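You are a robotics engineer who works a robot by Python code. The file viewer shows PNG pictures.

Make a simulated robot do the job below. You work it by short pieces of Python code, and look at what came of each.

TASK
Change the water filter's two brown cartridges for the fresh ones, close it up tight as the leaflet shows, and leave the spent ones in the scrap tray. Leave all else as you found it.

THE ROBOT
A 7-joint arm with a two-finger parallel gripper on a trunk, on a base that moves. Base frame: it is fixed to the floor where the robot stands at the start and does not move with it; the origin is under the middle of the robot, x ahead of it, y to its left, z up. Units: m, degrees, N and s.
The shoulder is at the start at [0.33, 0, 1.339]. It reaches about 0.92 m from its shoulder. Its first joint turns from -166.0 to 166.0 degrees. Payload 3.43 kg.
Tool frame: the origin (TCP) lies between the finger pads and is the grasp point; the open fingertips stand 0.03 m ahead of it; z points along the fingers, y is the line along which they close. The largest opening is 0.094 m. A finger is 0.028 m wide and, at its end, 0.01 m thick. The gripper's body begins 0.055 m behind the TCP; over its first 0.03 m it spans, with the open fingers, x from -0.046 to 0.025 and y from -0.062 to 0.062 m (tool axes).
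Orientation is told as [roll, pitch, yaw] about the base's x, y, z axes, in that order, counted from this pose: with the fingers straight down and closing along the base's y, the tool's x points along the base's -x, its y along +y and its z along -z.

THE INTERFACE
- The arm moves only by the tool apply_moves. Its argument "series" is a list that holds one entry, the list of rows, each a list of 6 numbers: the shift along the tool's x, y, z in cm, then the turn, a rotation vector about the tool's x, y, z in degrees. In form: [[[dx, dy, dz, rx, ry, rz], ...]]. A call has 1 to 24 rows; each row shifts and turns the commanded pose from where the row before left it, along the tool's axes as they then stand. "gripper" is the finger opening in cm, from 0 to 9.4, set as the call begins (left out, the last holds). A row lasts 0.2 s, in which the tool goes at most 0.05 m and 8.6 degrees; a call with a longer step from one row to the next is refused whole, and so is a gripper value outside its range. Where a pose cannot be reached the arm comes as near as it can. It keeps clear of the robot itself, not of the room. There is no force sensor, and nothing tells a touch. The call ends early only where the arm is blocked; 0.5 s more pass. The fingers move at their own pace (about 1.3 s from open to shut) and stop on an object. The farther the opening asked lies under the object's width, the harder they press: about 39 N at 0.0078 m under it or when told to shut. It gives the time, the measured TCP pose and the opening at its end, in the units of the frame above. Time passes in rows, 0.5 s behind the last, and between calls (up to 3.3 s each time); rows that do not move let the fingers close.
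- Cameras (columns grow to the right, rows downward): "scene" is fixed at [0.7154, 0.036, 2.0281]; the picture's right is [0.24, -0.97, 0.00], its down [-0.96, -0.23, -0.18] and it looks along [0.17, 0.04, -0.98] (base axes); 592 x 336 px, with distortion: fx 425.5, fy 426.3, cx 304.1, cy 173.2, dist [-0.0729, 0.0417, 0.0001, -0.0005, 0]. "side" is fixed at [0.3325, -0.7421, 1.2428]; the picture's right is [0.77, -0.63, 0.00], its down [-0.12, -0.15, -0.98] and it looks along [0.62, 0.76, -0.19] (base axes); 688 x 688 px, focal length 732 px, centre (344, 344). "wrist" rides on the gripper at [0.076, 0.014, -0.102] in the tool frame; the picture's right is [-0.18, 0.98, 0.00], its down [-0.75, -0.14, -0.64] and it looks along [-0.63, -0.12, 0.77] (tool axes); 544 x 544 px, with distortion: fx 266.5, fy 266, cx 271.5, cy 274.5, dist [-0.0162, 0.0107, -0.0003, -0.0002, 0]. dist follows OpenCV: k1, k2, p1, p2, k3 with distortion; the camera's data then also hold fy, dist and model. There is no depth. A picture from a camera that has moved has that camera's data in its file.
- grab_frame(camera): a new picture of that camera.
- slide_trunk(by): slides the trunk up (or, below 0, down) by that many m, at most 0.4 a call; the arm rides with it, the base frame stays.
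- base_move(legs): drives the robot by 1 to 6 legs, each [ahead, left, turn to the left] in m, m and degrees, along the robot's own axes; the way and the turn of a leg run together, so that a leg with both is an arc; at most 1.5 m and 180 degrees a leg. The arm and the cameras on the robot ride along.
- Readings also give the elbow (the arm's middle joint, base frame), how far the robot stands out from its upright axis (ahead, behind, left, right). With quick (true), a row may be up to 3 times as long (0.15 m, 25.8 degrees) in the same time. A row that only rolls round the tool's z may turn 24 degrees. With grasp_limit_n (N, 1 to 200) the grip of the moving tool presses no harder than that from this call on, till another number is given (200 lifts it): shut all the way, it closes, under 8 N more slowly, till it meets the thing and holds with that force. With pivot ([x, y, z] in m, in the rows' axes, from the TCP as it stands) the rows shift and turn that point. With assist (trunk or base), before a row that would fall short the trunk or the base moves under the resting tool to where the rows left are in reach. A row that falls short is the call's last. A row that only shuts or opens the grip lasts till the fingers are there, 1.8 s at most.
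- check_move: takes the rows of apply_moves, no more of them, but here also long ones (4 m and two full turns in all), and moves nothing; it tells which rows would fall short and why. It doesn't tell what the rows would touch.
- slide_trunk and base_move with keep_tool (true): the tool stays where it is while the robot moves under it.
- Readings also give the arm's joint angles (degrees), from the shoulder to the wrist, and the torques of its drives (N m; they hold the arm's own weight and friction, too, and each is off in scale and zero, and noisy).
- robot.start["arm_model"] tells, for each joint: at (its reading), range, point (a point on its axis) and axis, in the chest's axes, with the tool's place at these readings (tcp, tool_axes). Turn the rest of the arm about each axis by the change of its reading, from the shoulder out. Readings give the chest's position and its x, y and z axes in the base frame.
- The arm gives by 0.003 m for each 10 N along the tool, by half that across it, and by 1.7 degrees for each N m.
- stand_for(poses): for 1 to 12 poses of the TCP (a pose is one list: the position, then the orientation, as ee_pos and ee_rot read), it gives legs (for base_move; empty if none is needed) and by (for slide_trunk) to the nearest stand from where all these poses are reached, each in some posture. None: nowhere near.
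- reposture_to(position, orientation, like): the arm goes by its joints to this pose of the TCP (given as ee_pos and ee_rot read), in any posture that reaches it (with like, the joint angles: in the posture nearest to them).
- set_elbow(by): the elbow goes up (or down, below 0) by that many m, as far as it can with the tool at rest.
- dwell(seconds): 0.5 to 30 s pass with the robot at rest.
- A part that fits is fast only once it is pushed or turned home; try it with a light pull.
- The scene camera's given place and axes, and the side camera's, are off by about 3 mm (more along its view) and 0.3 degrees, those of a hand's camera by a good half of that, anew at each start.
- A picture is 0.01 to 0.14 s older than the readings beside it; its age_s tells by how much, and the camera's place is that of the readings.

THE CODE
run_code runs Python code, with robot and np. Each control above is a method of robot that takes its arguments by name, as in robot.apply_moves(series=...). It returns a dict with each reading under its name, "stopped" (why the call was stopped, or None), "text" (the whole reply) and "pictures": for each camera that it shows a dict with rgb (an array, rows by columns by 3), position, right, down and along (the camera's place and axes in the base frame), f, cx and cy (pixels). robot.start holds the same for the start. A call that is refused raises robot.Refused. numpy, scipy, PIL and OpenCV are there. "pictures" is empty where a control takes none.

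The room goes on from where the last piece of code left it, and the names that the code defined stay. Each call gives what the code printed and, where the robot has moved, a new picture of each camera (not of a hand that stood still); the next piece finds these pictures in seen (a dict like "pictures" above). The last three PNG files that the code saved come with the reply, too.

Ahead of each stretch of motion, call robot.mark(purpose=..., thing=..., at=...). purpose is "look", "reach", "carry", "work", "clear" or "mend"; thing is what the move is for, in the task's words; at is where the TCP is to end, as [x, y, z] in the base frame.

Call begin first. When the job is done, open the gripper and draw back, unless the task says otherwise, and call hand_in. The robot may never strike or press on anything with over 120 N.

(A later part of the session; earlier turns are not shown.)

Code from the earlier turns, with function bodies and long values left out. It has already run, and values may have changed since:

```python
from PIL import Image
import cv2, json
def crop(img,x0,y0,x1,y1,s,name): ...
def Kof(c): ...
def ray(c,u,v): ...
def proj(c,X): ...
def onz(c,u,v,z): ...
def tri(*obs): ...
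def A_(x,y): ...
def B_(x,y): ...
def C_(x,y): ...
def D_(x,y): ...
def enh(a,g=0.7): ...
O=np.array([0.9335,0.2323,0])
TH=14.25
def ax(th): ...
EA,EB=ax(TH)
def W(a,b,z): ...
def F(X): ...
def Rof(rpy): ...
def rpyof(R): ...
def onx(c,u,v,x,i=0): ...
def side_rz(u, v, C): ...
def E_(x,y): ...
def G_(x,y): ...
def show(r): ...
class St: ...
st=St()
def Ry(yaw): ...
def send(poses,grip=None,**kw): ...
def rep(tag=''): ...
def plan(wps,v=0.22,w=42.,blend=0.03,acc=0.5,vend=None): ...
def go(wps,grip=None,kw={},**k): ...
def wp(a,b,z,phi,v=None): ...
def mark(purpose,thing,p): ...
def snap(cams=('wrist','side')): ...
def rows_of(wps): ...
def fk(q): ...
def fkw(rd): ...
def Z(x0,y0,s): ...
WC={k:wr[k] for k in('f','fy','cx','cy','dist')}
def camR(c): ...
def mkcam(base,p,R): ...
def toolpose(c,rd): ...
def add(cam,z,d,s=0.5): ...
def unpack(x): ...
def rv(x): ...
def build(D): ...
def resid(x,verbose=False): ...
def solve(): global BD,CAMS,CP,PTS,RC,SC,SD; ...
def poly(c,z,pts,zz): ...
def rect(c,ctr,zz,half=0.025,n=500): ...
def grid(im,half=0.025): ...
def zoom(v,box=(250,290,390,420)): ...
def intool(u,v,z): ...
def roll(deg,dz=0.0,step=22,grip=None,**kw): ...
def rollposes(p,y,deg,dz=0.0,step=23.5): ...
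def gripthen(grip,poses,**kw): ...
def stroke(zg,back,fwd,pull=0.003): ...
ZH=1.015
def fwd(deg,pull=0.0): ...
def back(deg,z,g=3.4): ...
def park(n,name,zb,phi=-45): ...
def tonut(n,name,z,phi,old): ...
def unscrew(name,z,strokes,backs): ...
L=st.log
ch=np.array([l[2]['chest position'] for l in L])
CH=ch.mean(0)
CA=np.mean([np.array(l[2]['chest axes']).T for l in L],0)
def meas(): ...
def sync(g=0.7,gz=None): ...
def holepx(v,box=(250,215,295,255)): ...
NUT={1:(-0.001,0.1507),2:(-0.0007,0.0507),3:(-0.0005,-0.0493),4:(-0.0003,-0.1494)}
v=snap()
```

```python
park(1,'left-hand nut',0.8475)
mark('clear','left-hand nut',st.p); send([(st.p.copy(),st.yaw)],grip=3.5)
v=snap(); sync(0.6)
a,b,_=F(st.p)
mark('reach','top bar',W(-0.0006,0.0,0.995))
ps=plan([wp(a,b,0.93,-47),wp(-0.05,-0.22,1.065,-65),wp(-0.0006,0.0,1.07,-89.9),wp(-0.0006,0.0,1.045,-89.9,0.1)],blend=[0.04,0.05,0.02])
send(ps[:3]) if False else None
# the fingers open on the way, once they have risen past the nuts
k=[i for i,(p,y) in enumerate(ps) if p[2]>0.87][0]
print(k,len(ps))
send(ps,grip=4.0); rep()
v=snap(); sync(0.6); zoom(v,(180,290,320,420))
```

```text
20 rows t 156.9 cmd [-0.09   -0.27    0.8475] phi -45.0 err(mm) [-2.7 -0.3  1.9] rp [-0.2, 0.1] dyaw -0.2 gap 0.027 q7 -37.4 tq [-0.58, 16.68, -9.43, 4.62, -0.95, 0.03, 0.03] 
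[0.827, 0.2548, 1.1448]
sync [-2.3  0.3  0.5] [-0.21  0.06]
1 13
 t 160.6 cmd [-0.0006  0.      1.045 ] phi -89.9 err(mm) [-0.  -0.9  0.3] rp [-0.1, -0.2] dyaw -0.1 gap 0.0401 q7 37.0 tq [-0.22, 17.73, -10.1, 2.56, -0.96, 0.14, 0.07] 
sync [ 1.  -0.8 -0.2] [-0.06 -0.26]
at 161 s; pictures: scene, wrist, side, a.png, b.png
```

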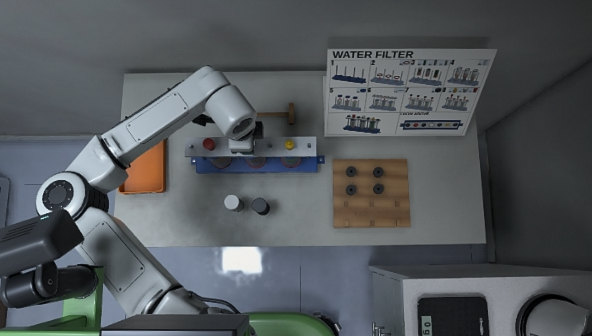

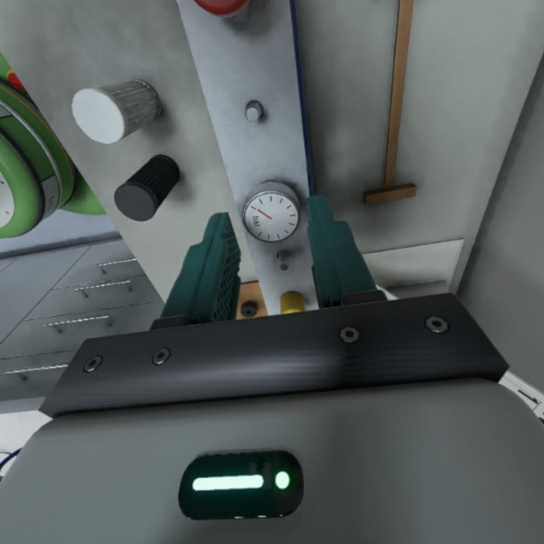

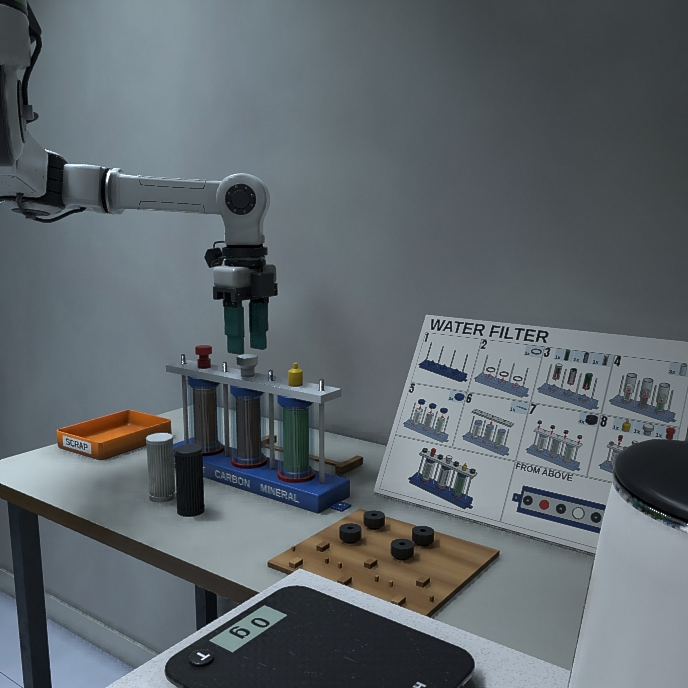

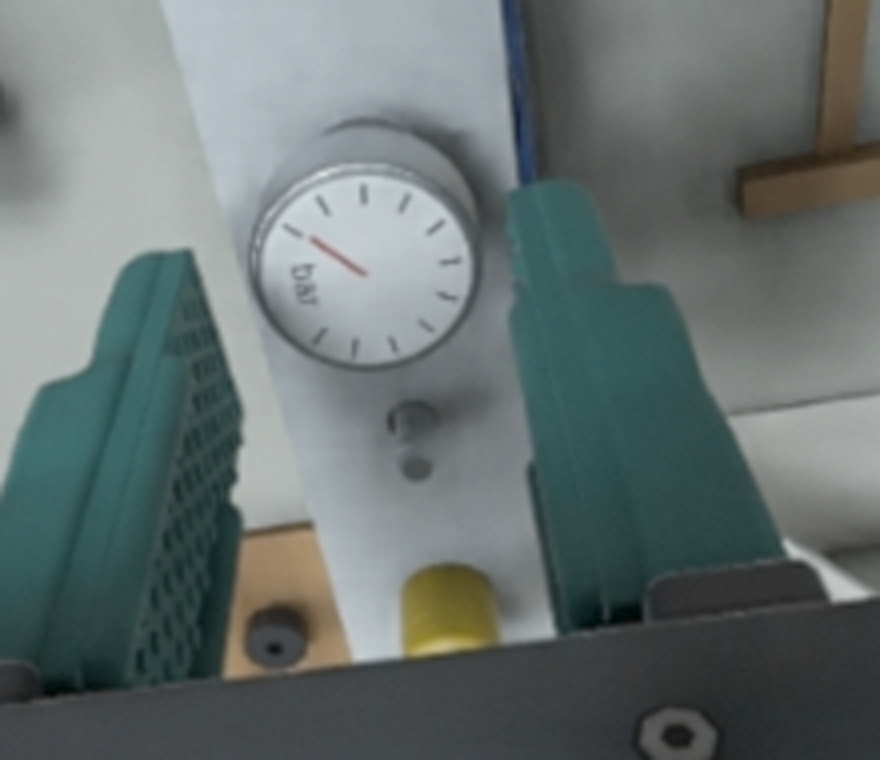

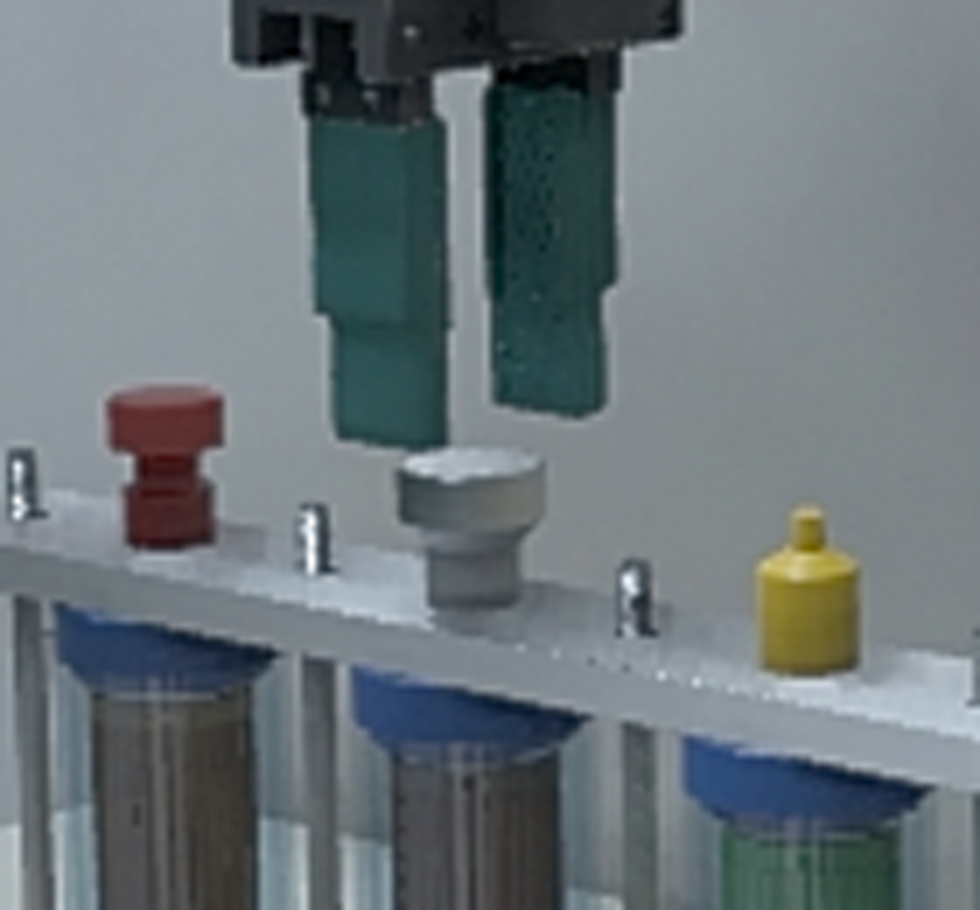

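```python
def wcam(v=None):
    v=v or st.views[-1]; p,R=toolpose(v['wrist'],v['read']); pf,Rf=fkw(v['read'])
    p=(2*p+pf+np.array([0.0006,0.0003,0.0]))/3
    c=mkcam(WC,p+R@CP,R@RC); c['rgb']=v['wrist']['rgb']; c['tp']=p; c['tR']=R; return c
def rectg(c,a0,a1,b0,b1,zz,res=0.0002,marks=(),g=0.7):
    A,B=np.meshgrid(np.arange(a1,a0,-res),np.arange(b1,b0,-res),indexing='ij')
    X=O+A.reshape(-1,1)*EA+B.reshape(-1,1)*EB+np.array([0,0,zz])
    uv=proj(c,X).reshape(A.shape+(2,)).astype(np.float32)
    im=enh(cv2.remap(c['rgb'],uv[...,0],uv[...,1],cv2.INTER_CUBIC).astype(float),g).copy()
    for m in marks:
        x,y=(b1-m[1])/res,(a1-m[0])/res
        cv2.drawMarker(im,(int(round(x)),int(round(y))),(255,0,0),cv2.MARKER_CROSS,10,1)
        if len(m)>2: cv2.circle(im,(int(round(x*16)),int(round(y*16))),int(round(m[2]/res*16)),(0,255,0),1,cv2.LINE_AA,4)
    return im
c=wcam();print(F(c['tp']),rpyof(c['tR']))
mk=[NUT[2]+(0.004,),NUT[3]+(0.004,)]
im1=rectg(c,-0.04,0.04,-0.11,0.11,0.9745,marks=mk+[(0.0243,0.06),(-0.0257,0.06),(0.0245,-0.06),(-0.0255,-0.06)])
im2=rectg(c,-0.04,0.04,-0.11,0.11,0.9928,marks=mk)
Image.fromarray(np.vstack([im1,im2])).save('a.png')
im3=rectg(c,-0.18,-0.09,-0.06,0.10,0.8963,marks=[(-0.1338,0.059,0.0195),(-0.1425,-0.0163,0.0195)])
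Image.fromarray(im3).save('b.png')
```

```text
[ 0.0004 -0.0008  1.0448] [ -0.056   -0.2623 -75.7677]
at 161 s; pictures: a.png, b.png
```

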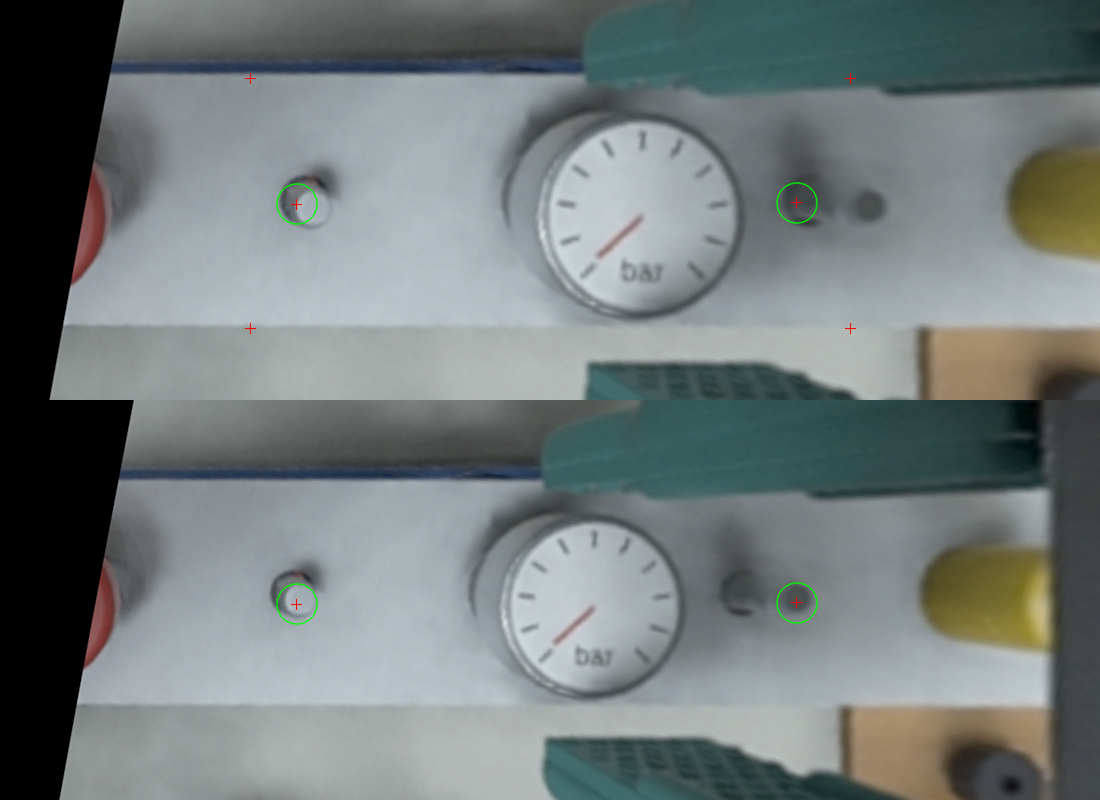

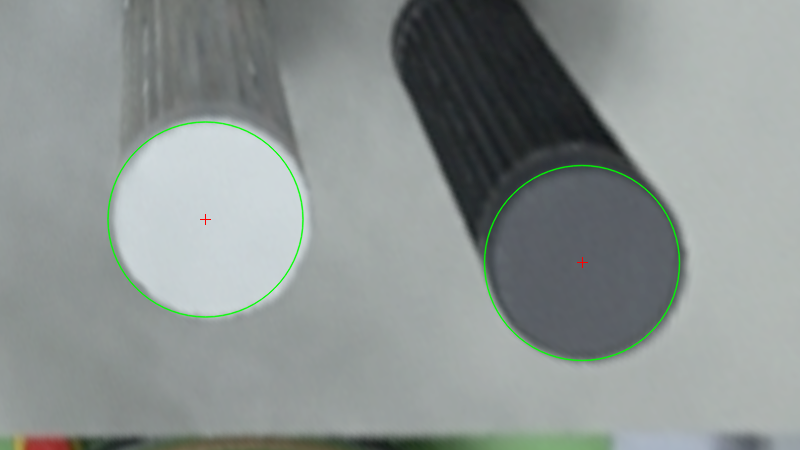

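```python
BAR=(0.0,0.0); ZBAR=0.9955
mark('reach','top bar',W(*BAR,ZBAR))
ps=plan([wp(*BAR,1.02,-90.0,0.05),wp(*BAR,ZBAR,-90.0,0.04)],blend=0.005)
send(ps,grip=6.2);rep('down')
send([(st.p.copy(),st.yaw)],grip=0);rep('closed')
v=snap();vbar0=v;zoom(v,(150,290,360,420))
```

```text
down t 162.1 cmd [0.     0.     0.9955] phi -90.0 err(mm) [ 1.4 -0.2  0.5] rp [-0.2, -0.1] dyaw -0.6 gap 0.0619 q7 38.7 tq [-0.31, 17.99, -10.54, 3.69, -0.92, 0.17, 0.04] 
closed t 163.4 cmd [0.     0.     0.9955] phi -90.0 err(mm) [ 1.3 -0.   0.4] rp [-0.2, -0.2] dyaw -0.4 gap 0.0495 q7 38.7 tq [-0.84, 18.03, -11.05, 2.99, -1.14, 0.13, 0.05]
at 163 s; pictures: scene, wrist, side, a.png, b.png
```

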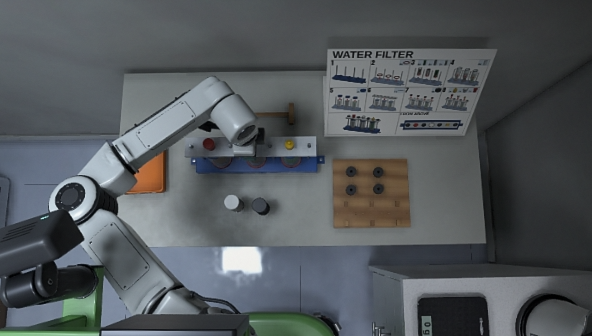

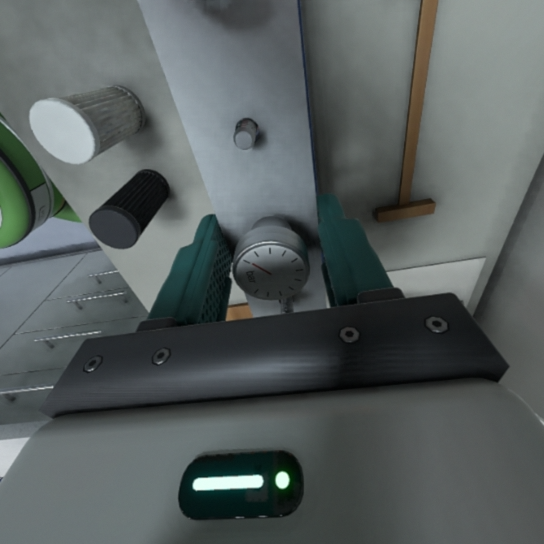

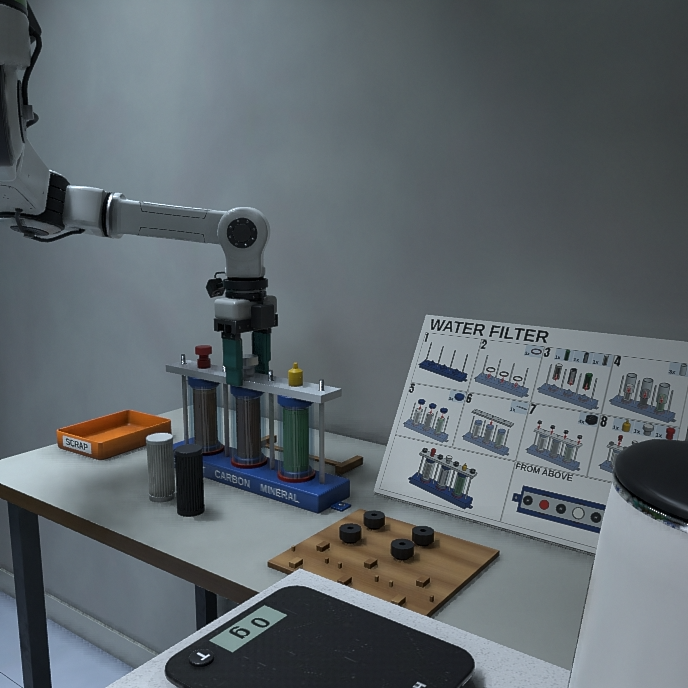

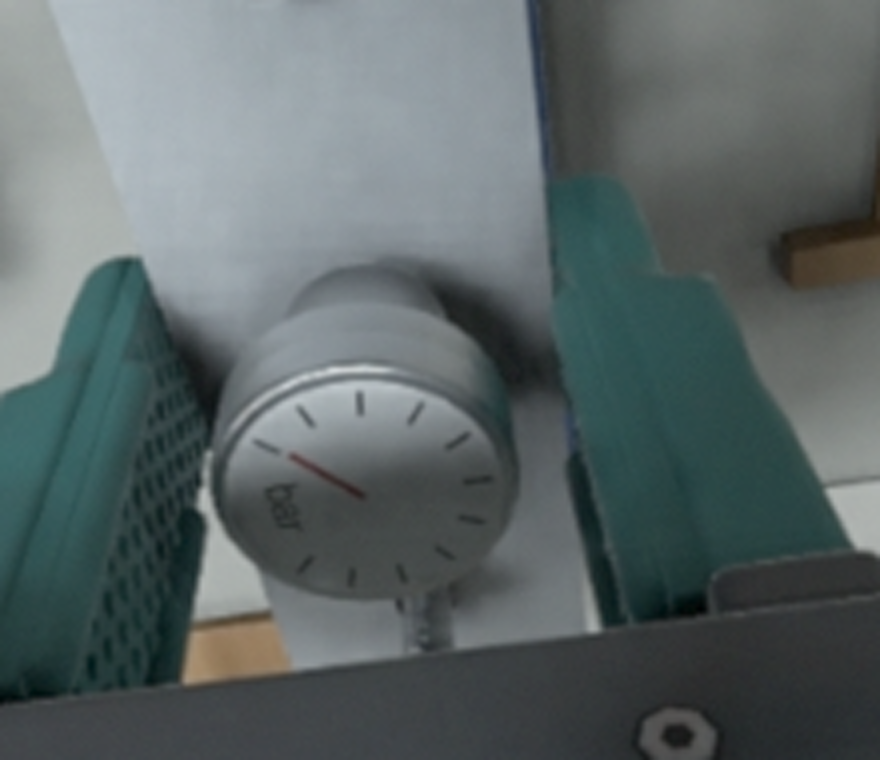

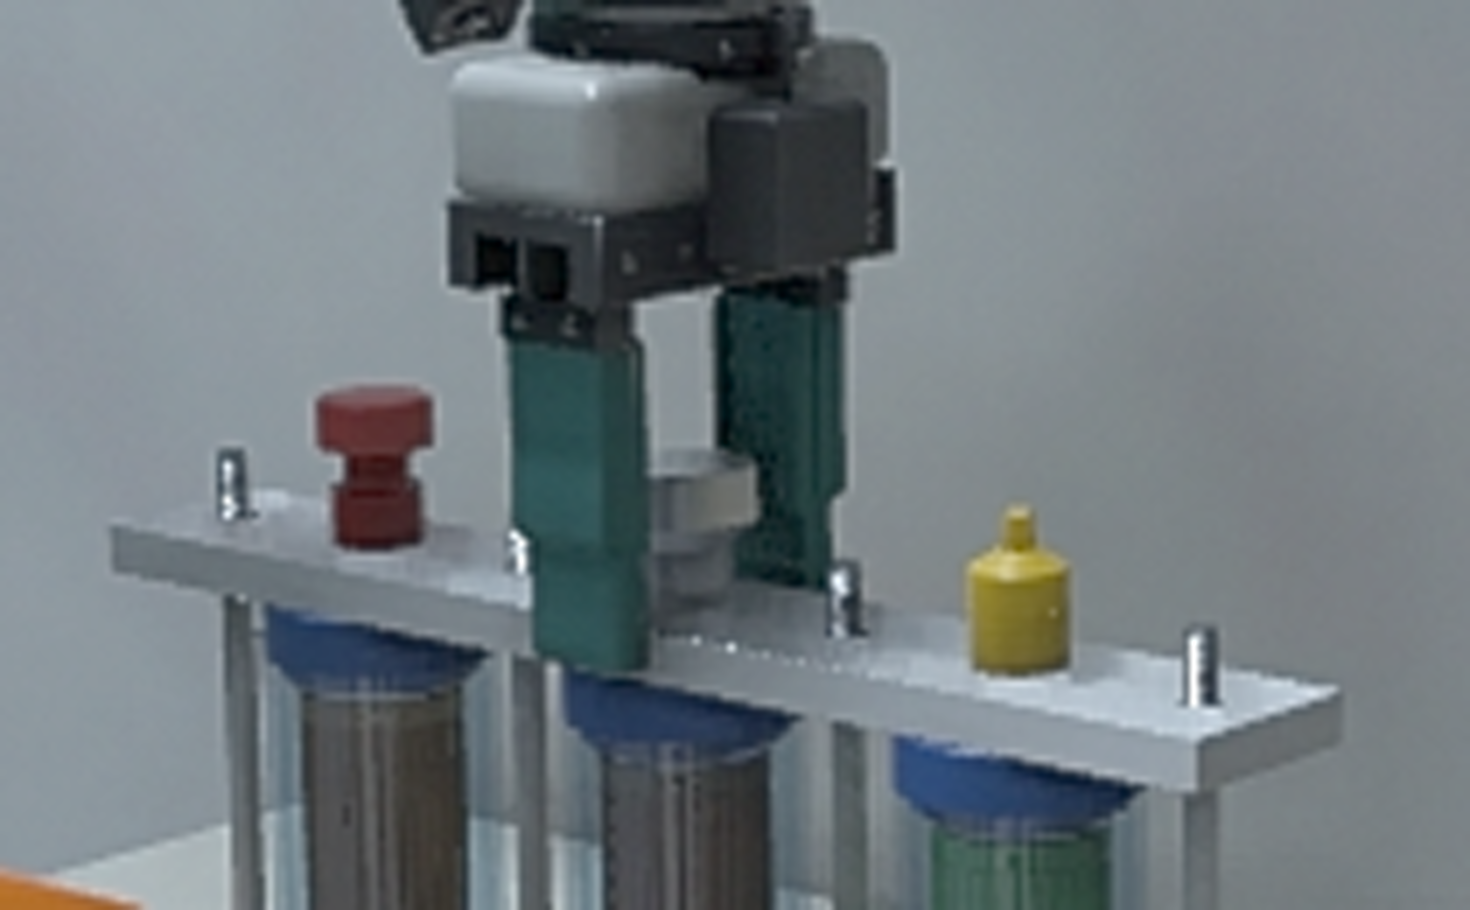

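```python
mark('carry','top bar',W(0.14,0,0.845))
go([wp(-0.0004,0.0,ZBAR+0.007,-89.8,0.02)])
if st.last['ee_pos'][2]-st.p[2]>-0.0035:
    go([wp(-0.0004,0.0,1.04,-89.8,0.04)])
v=snap();vbar1=v;zoom(v,(150,290,360,420))
```

```text
2 rows t 164.2 cmd [-0.0004  0.      1.0025] phi -89.8 err(mm) [-0.6 -0.5 -0.2] rp [0.1, -0.4] dyaw -0.4 gap 0.0495 q7 38.3 tq [-1.31, 18.44, -11.39, 3.38, -1.36, 0.1, -0.01] 
5 rows t 165.6 cmd [-0.0004  0.      1.04  ] phi -89.8 err(mm) [-1.4  0.5  2. ] rp [-0.1, -0.1] dyaw -0.1 gap 0.0495 q7 37.0 tq [-0.87, 18.54, -11.61, 2.47, -1.3, 0.09, 0.13]
at 166 s; pictures: scene, wrist, side, a.png, b.png
```

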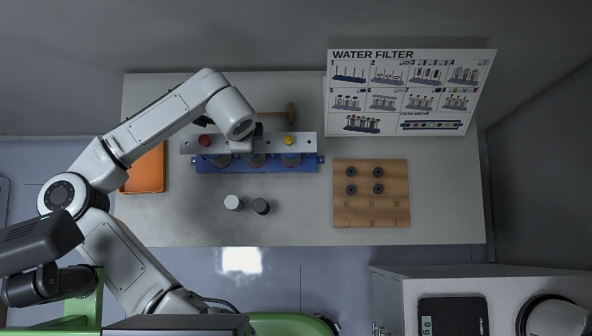

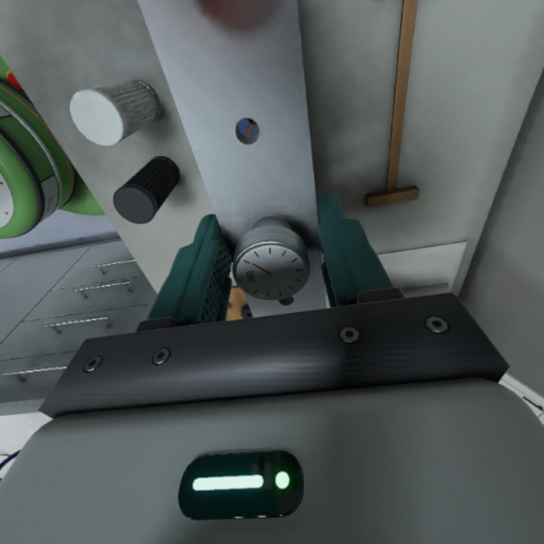

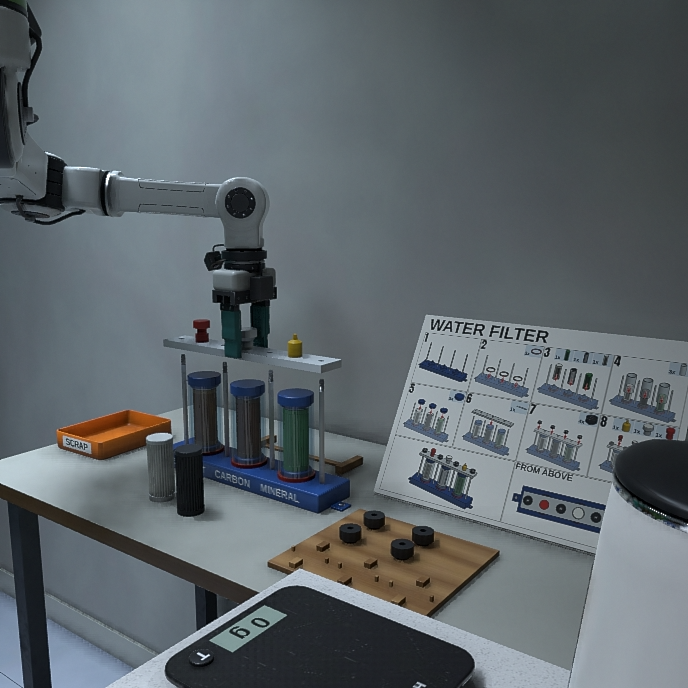

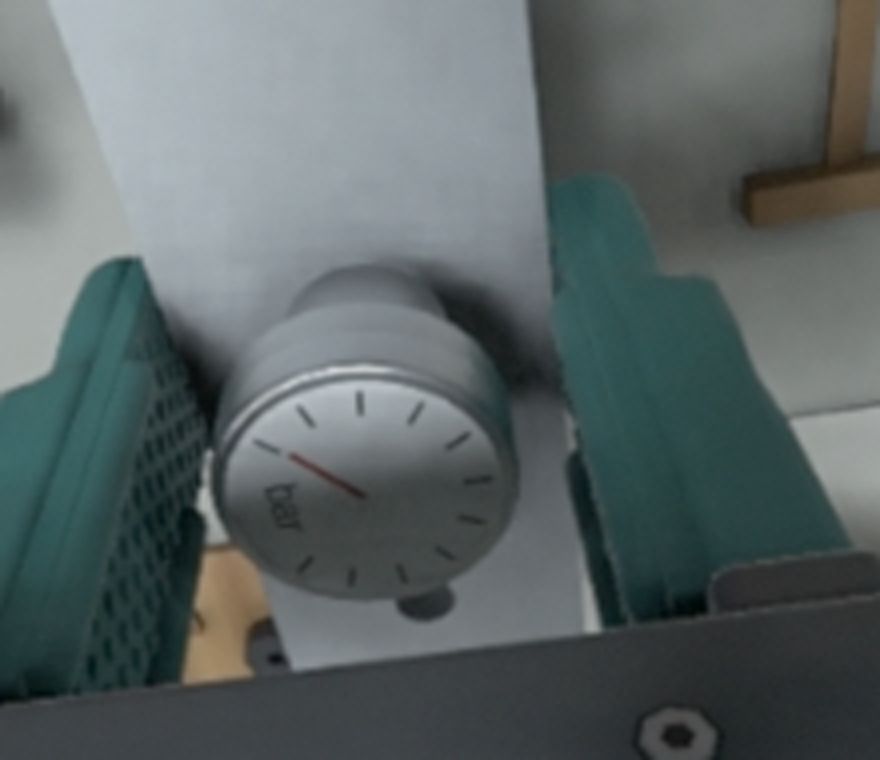

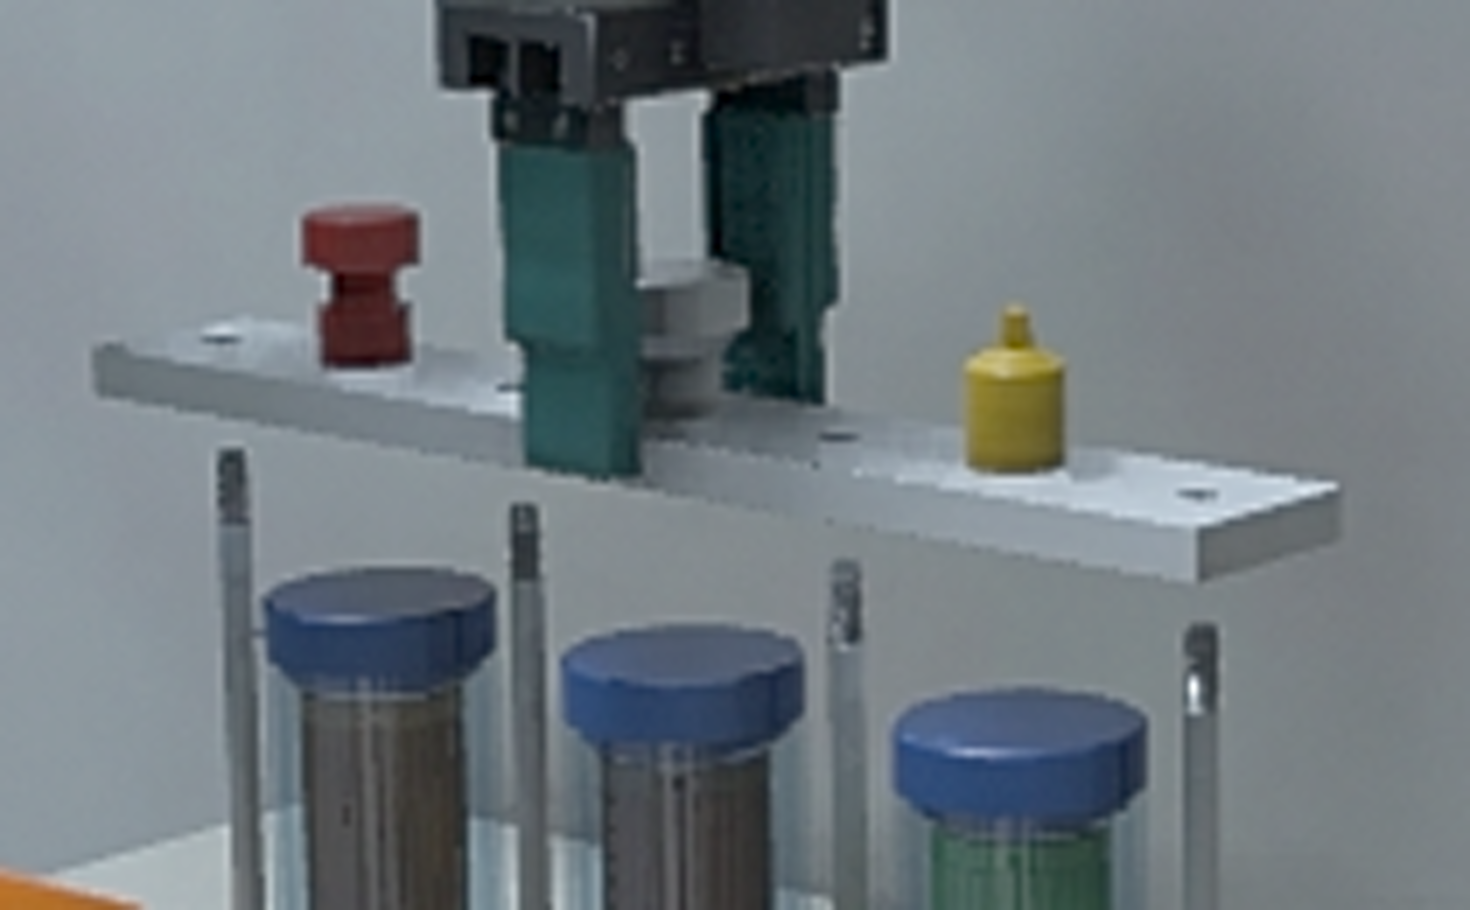

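```python
sync(0.6)
REST=(0.14,0.0)
go([wp(0.135,0.0,1.045,-89.8),wp(*REST,0.88,-89.8,0.15),wp(*REST,0.8448,-89.8,0.05)],v=0.15,blend=[0.05,0.01],acc=0.35)
print(st.last['elbow'])
v=snap();vbar2=v;zoom(v,(230,350,400,500))
```

```text
sync [-0.4  0.1  1.1] [-0.13 -0.19]
14 rows t 168.6 cmd [0.14   0.     0.8448] phi -89.8 err(mm) [ 1.6 -0.9  2.4] rp [-0.1, -0.1] dyaw -0.1 gap 0.0495 q7 64.2 tq [-0.12, 21.39, -8.1, 2.94, -0.92, 0.1, -0.04] 
[0.778, 0.3563, 1.178]
at 169 s; pictures: scene, wrist, side, a.png, b.png
```

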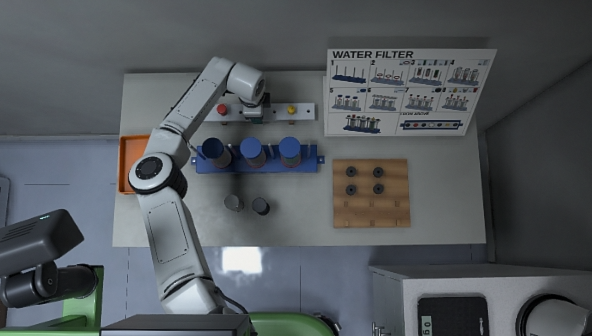

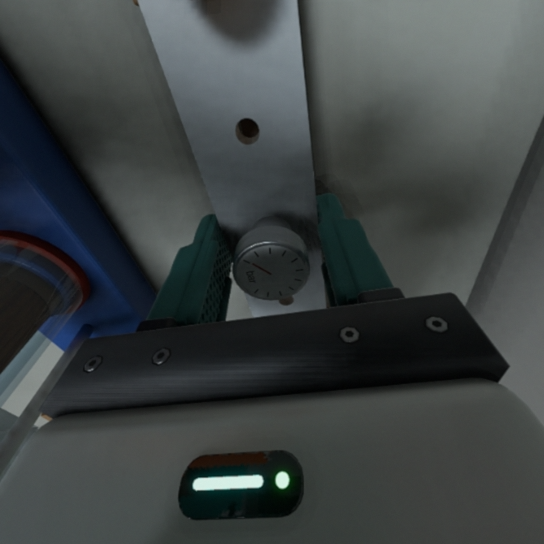

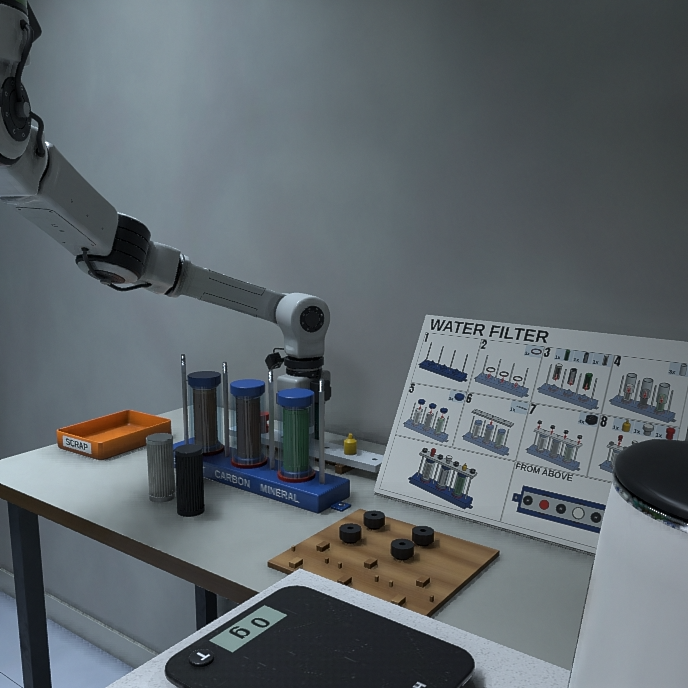

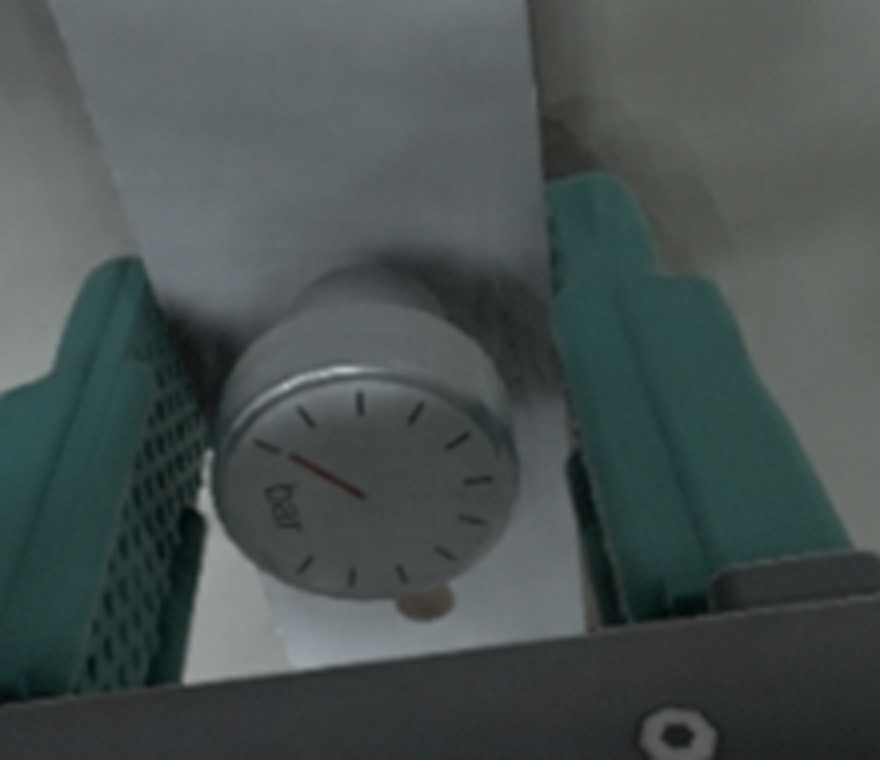

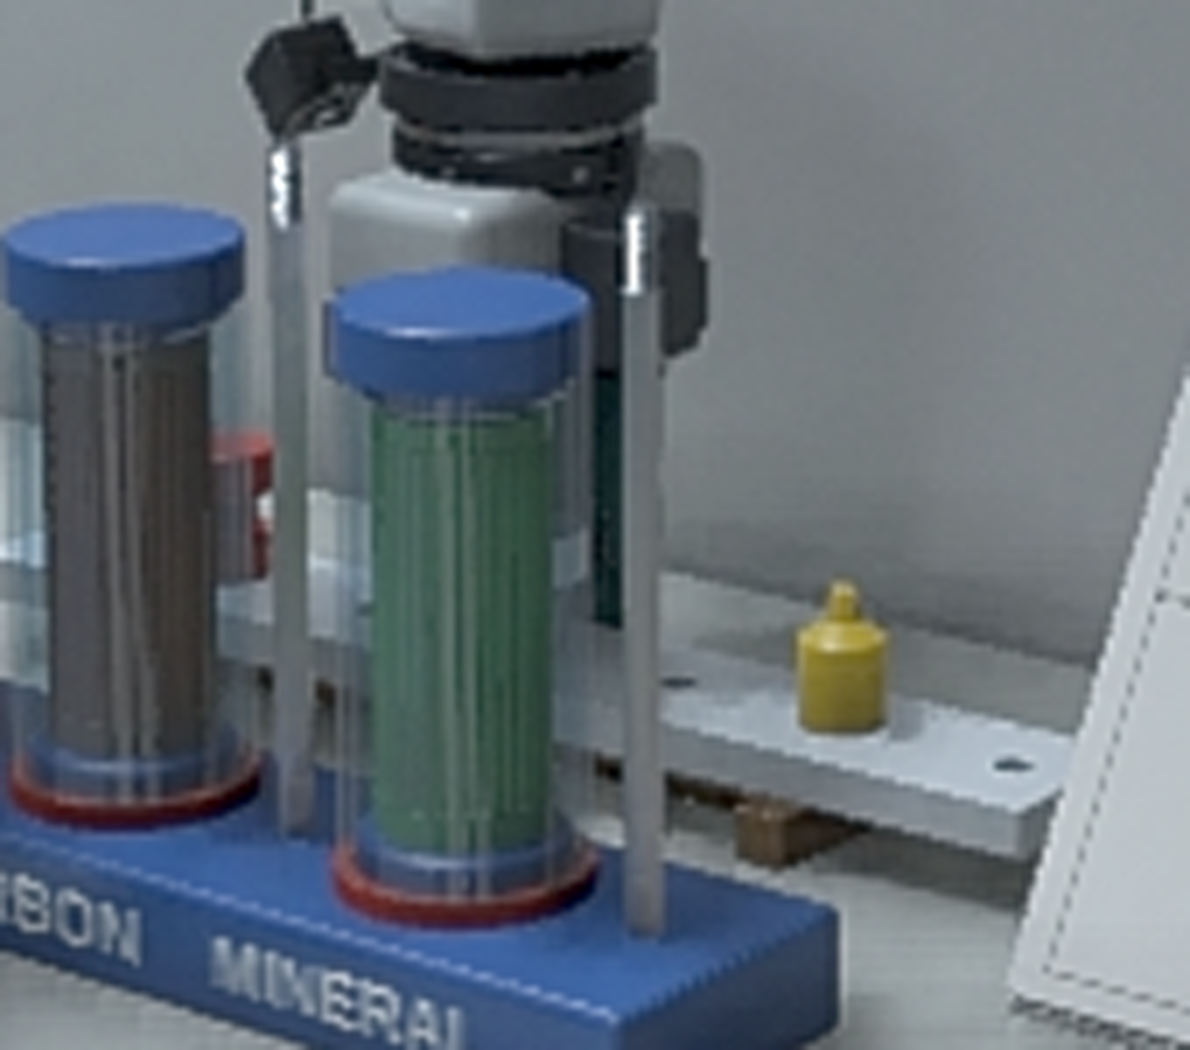

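```python
av=np.mean([vbar1['side']['rgb'].astype(float)],0)
def stretch(a,lo=2,hi=99.5):
    l,h=np.percentile(a,[lo,hi]);return (np.clip((a-l)/(h-l),0,1)**0.8*255).astype(np.uint8)
sub=stretch(av[365:490,180:330])
Image.fromarray(cv2.resize(sub,None,fx=9,fy=9,interpolation=cv2.INTER_CUBIC)).save('a.png')
crop(enh(vbar2['wrist']['rgb'].astype(float),0.5),0,180,180,460,4,'b.png')
crop(enh(seen['scene']['rgb'].astype(float),0.7),190,125,330,180,9,'c.png')
```

```text
at 169 s; pictures: a.png, b.png, c.png
```

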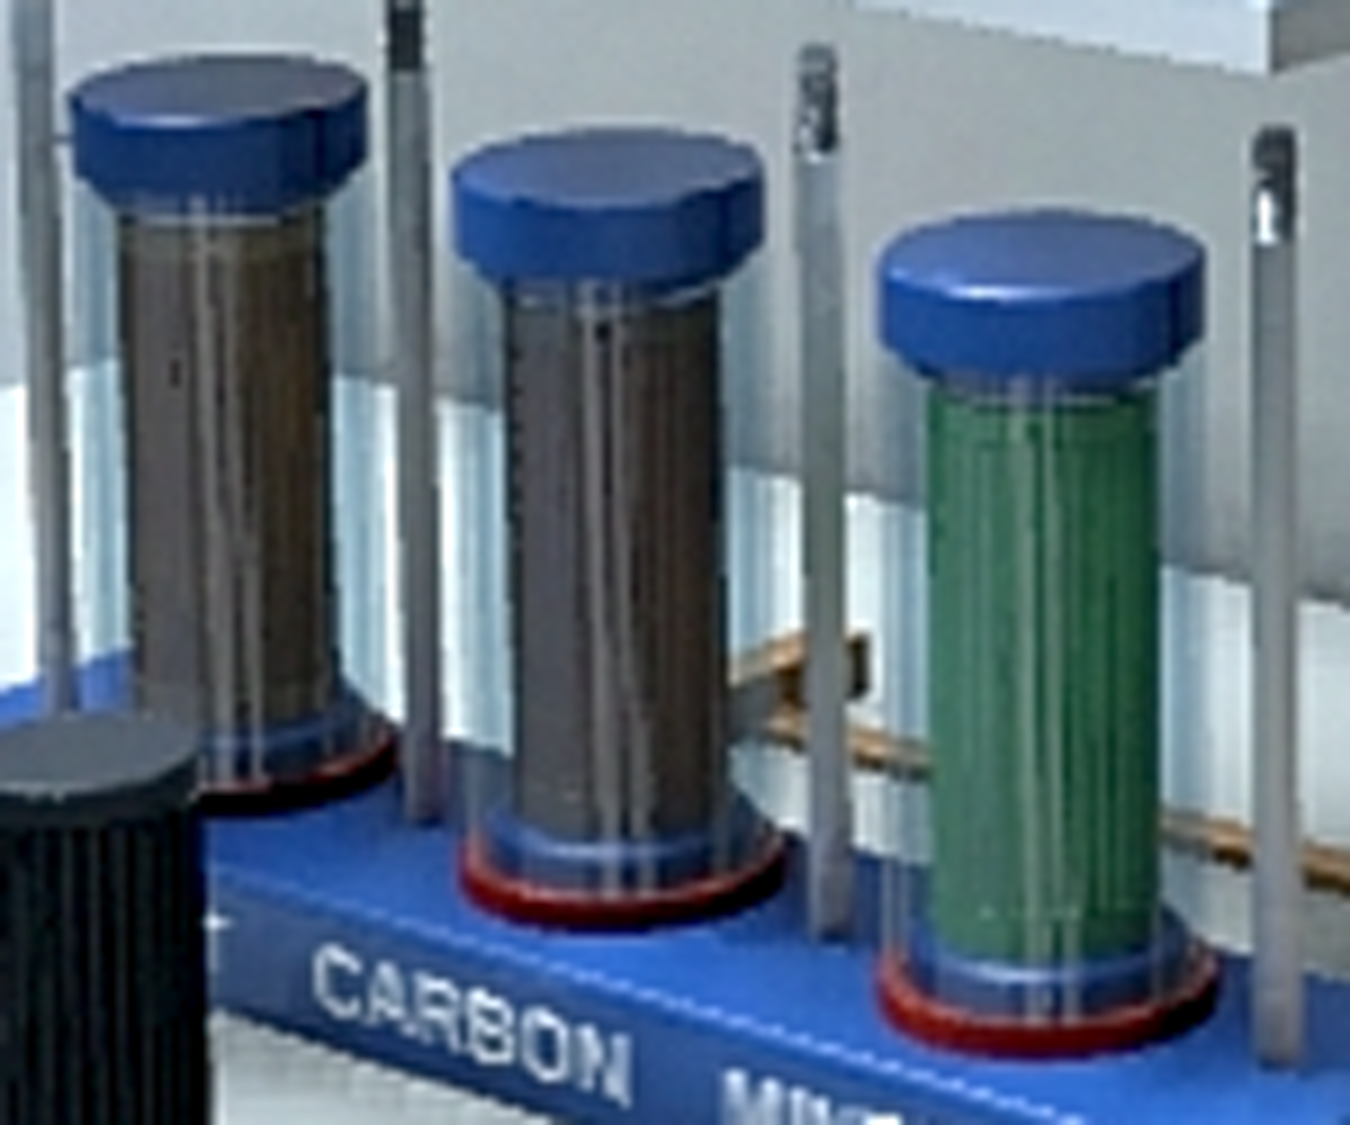

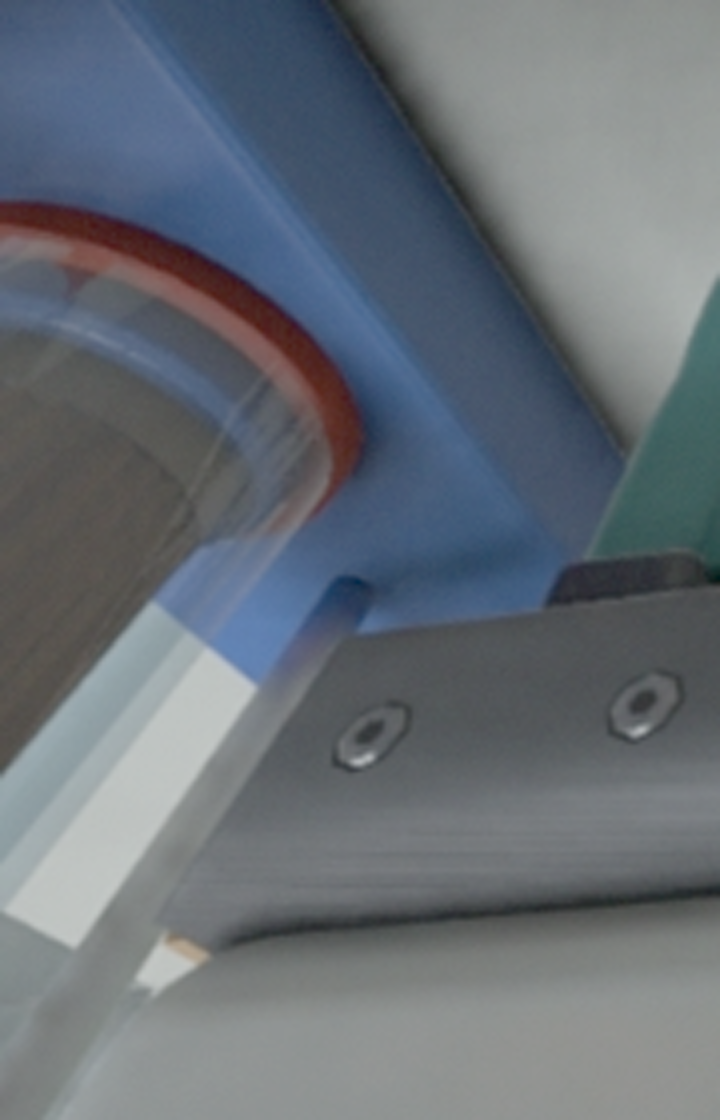

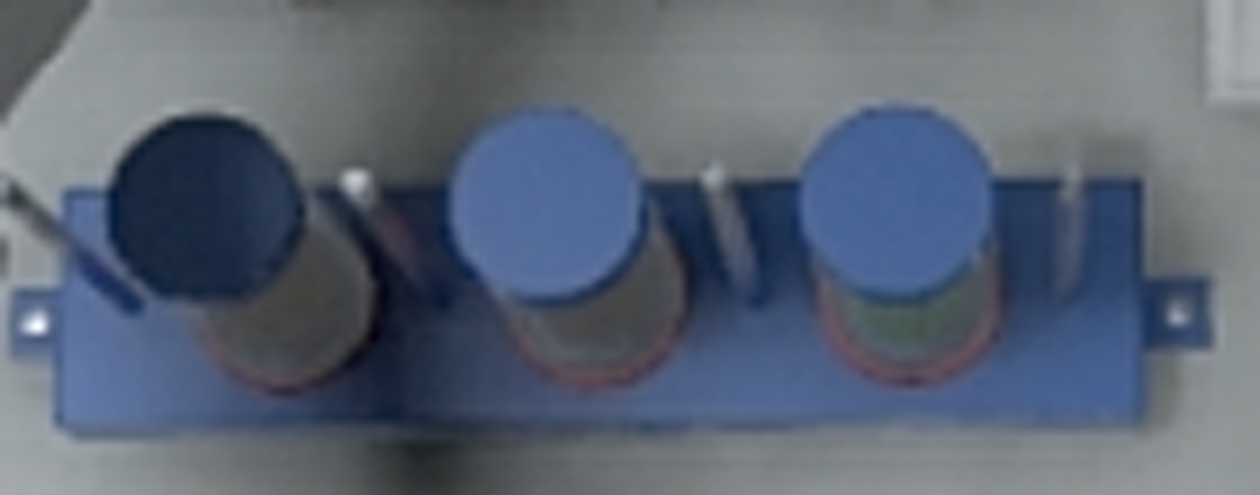

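```python
mark('clear','top bar',st.p); send([(st.p.copy(),st.yaw)],grip=6.8); rep('open')
vbar3=snap(); sync(0.6); BARPOSE=(wcam()['tp'],st.yaw)
COL={1:(-0.0008,0.1007),2:(-0.0006,0.0007)}; ZT=0.945
mark('reach','left tube with its cap',W(*COL[1],ZT))
go([wp(0.139,0.0,1.05,-90),wp(*COL[1],1.05,-90),wp(*COL[1],0.99,-90,0.15),wp(*COL[1],ZT,-90,0.08)],blend=[0.05,0.035,0.01])
v=snap();sync(0.7);zoom(v,(150,310,300,480))
```

```text
open t 169.3 cmd [0.14   0.     0.8448] phi -89.8 err(mm) [-0.4 -1.2 -0.9] rp [-0.1, -0.1] dyaw -0.1 gap 0.0673 q7 64.3 tq [-0.43, 22.42, -8.74, 3.12, -0.98, 0.09, -0.01] 
sync [ 0.1 -0.7 -1.1] [-0.1  -0.25]
14 rows t 172.5 cmd [-0.0008  0.1007  0.945 ] phi -90.0 err(mm) [ 0.7 -1.8  0.7] rp [0.0, -0.1] dyaw -0.6 gap 0.0673 q7 54.4 tq [-1.22, 17.73, -9.87, 3.8, -0.94, 0.15, -0.01] 
sync [ 0.9 -1.2  1.1] [ 0.01 -0.15]
at 173 s; pictures: scene, wrist, side, a.png, b.png
```

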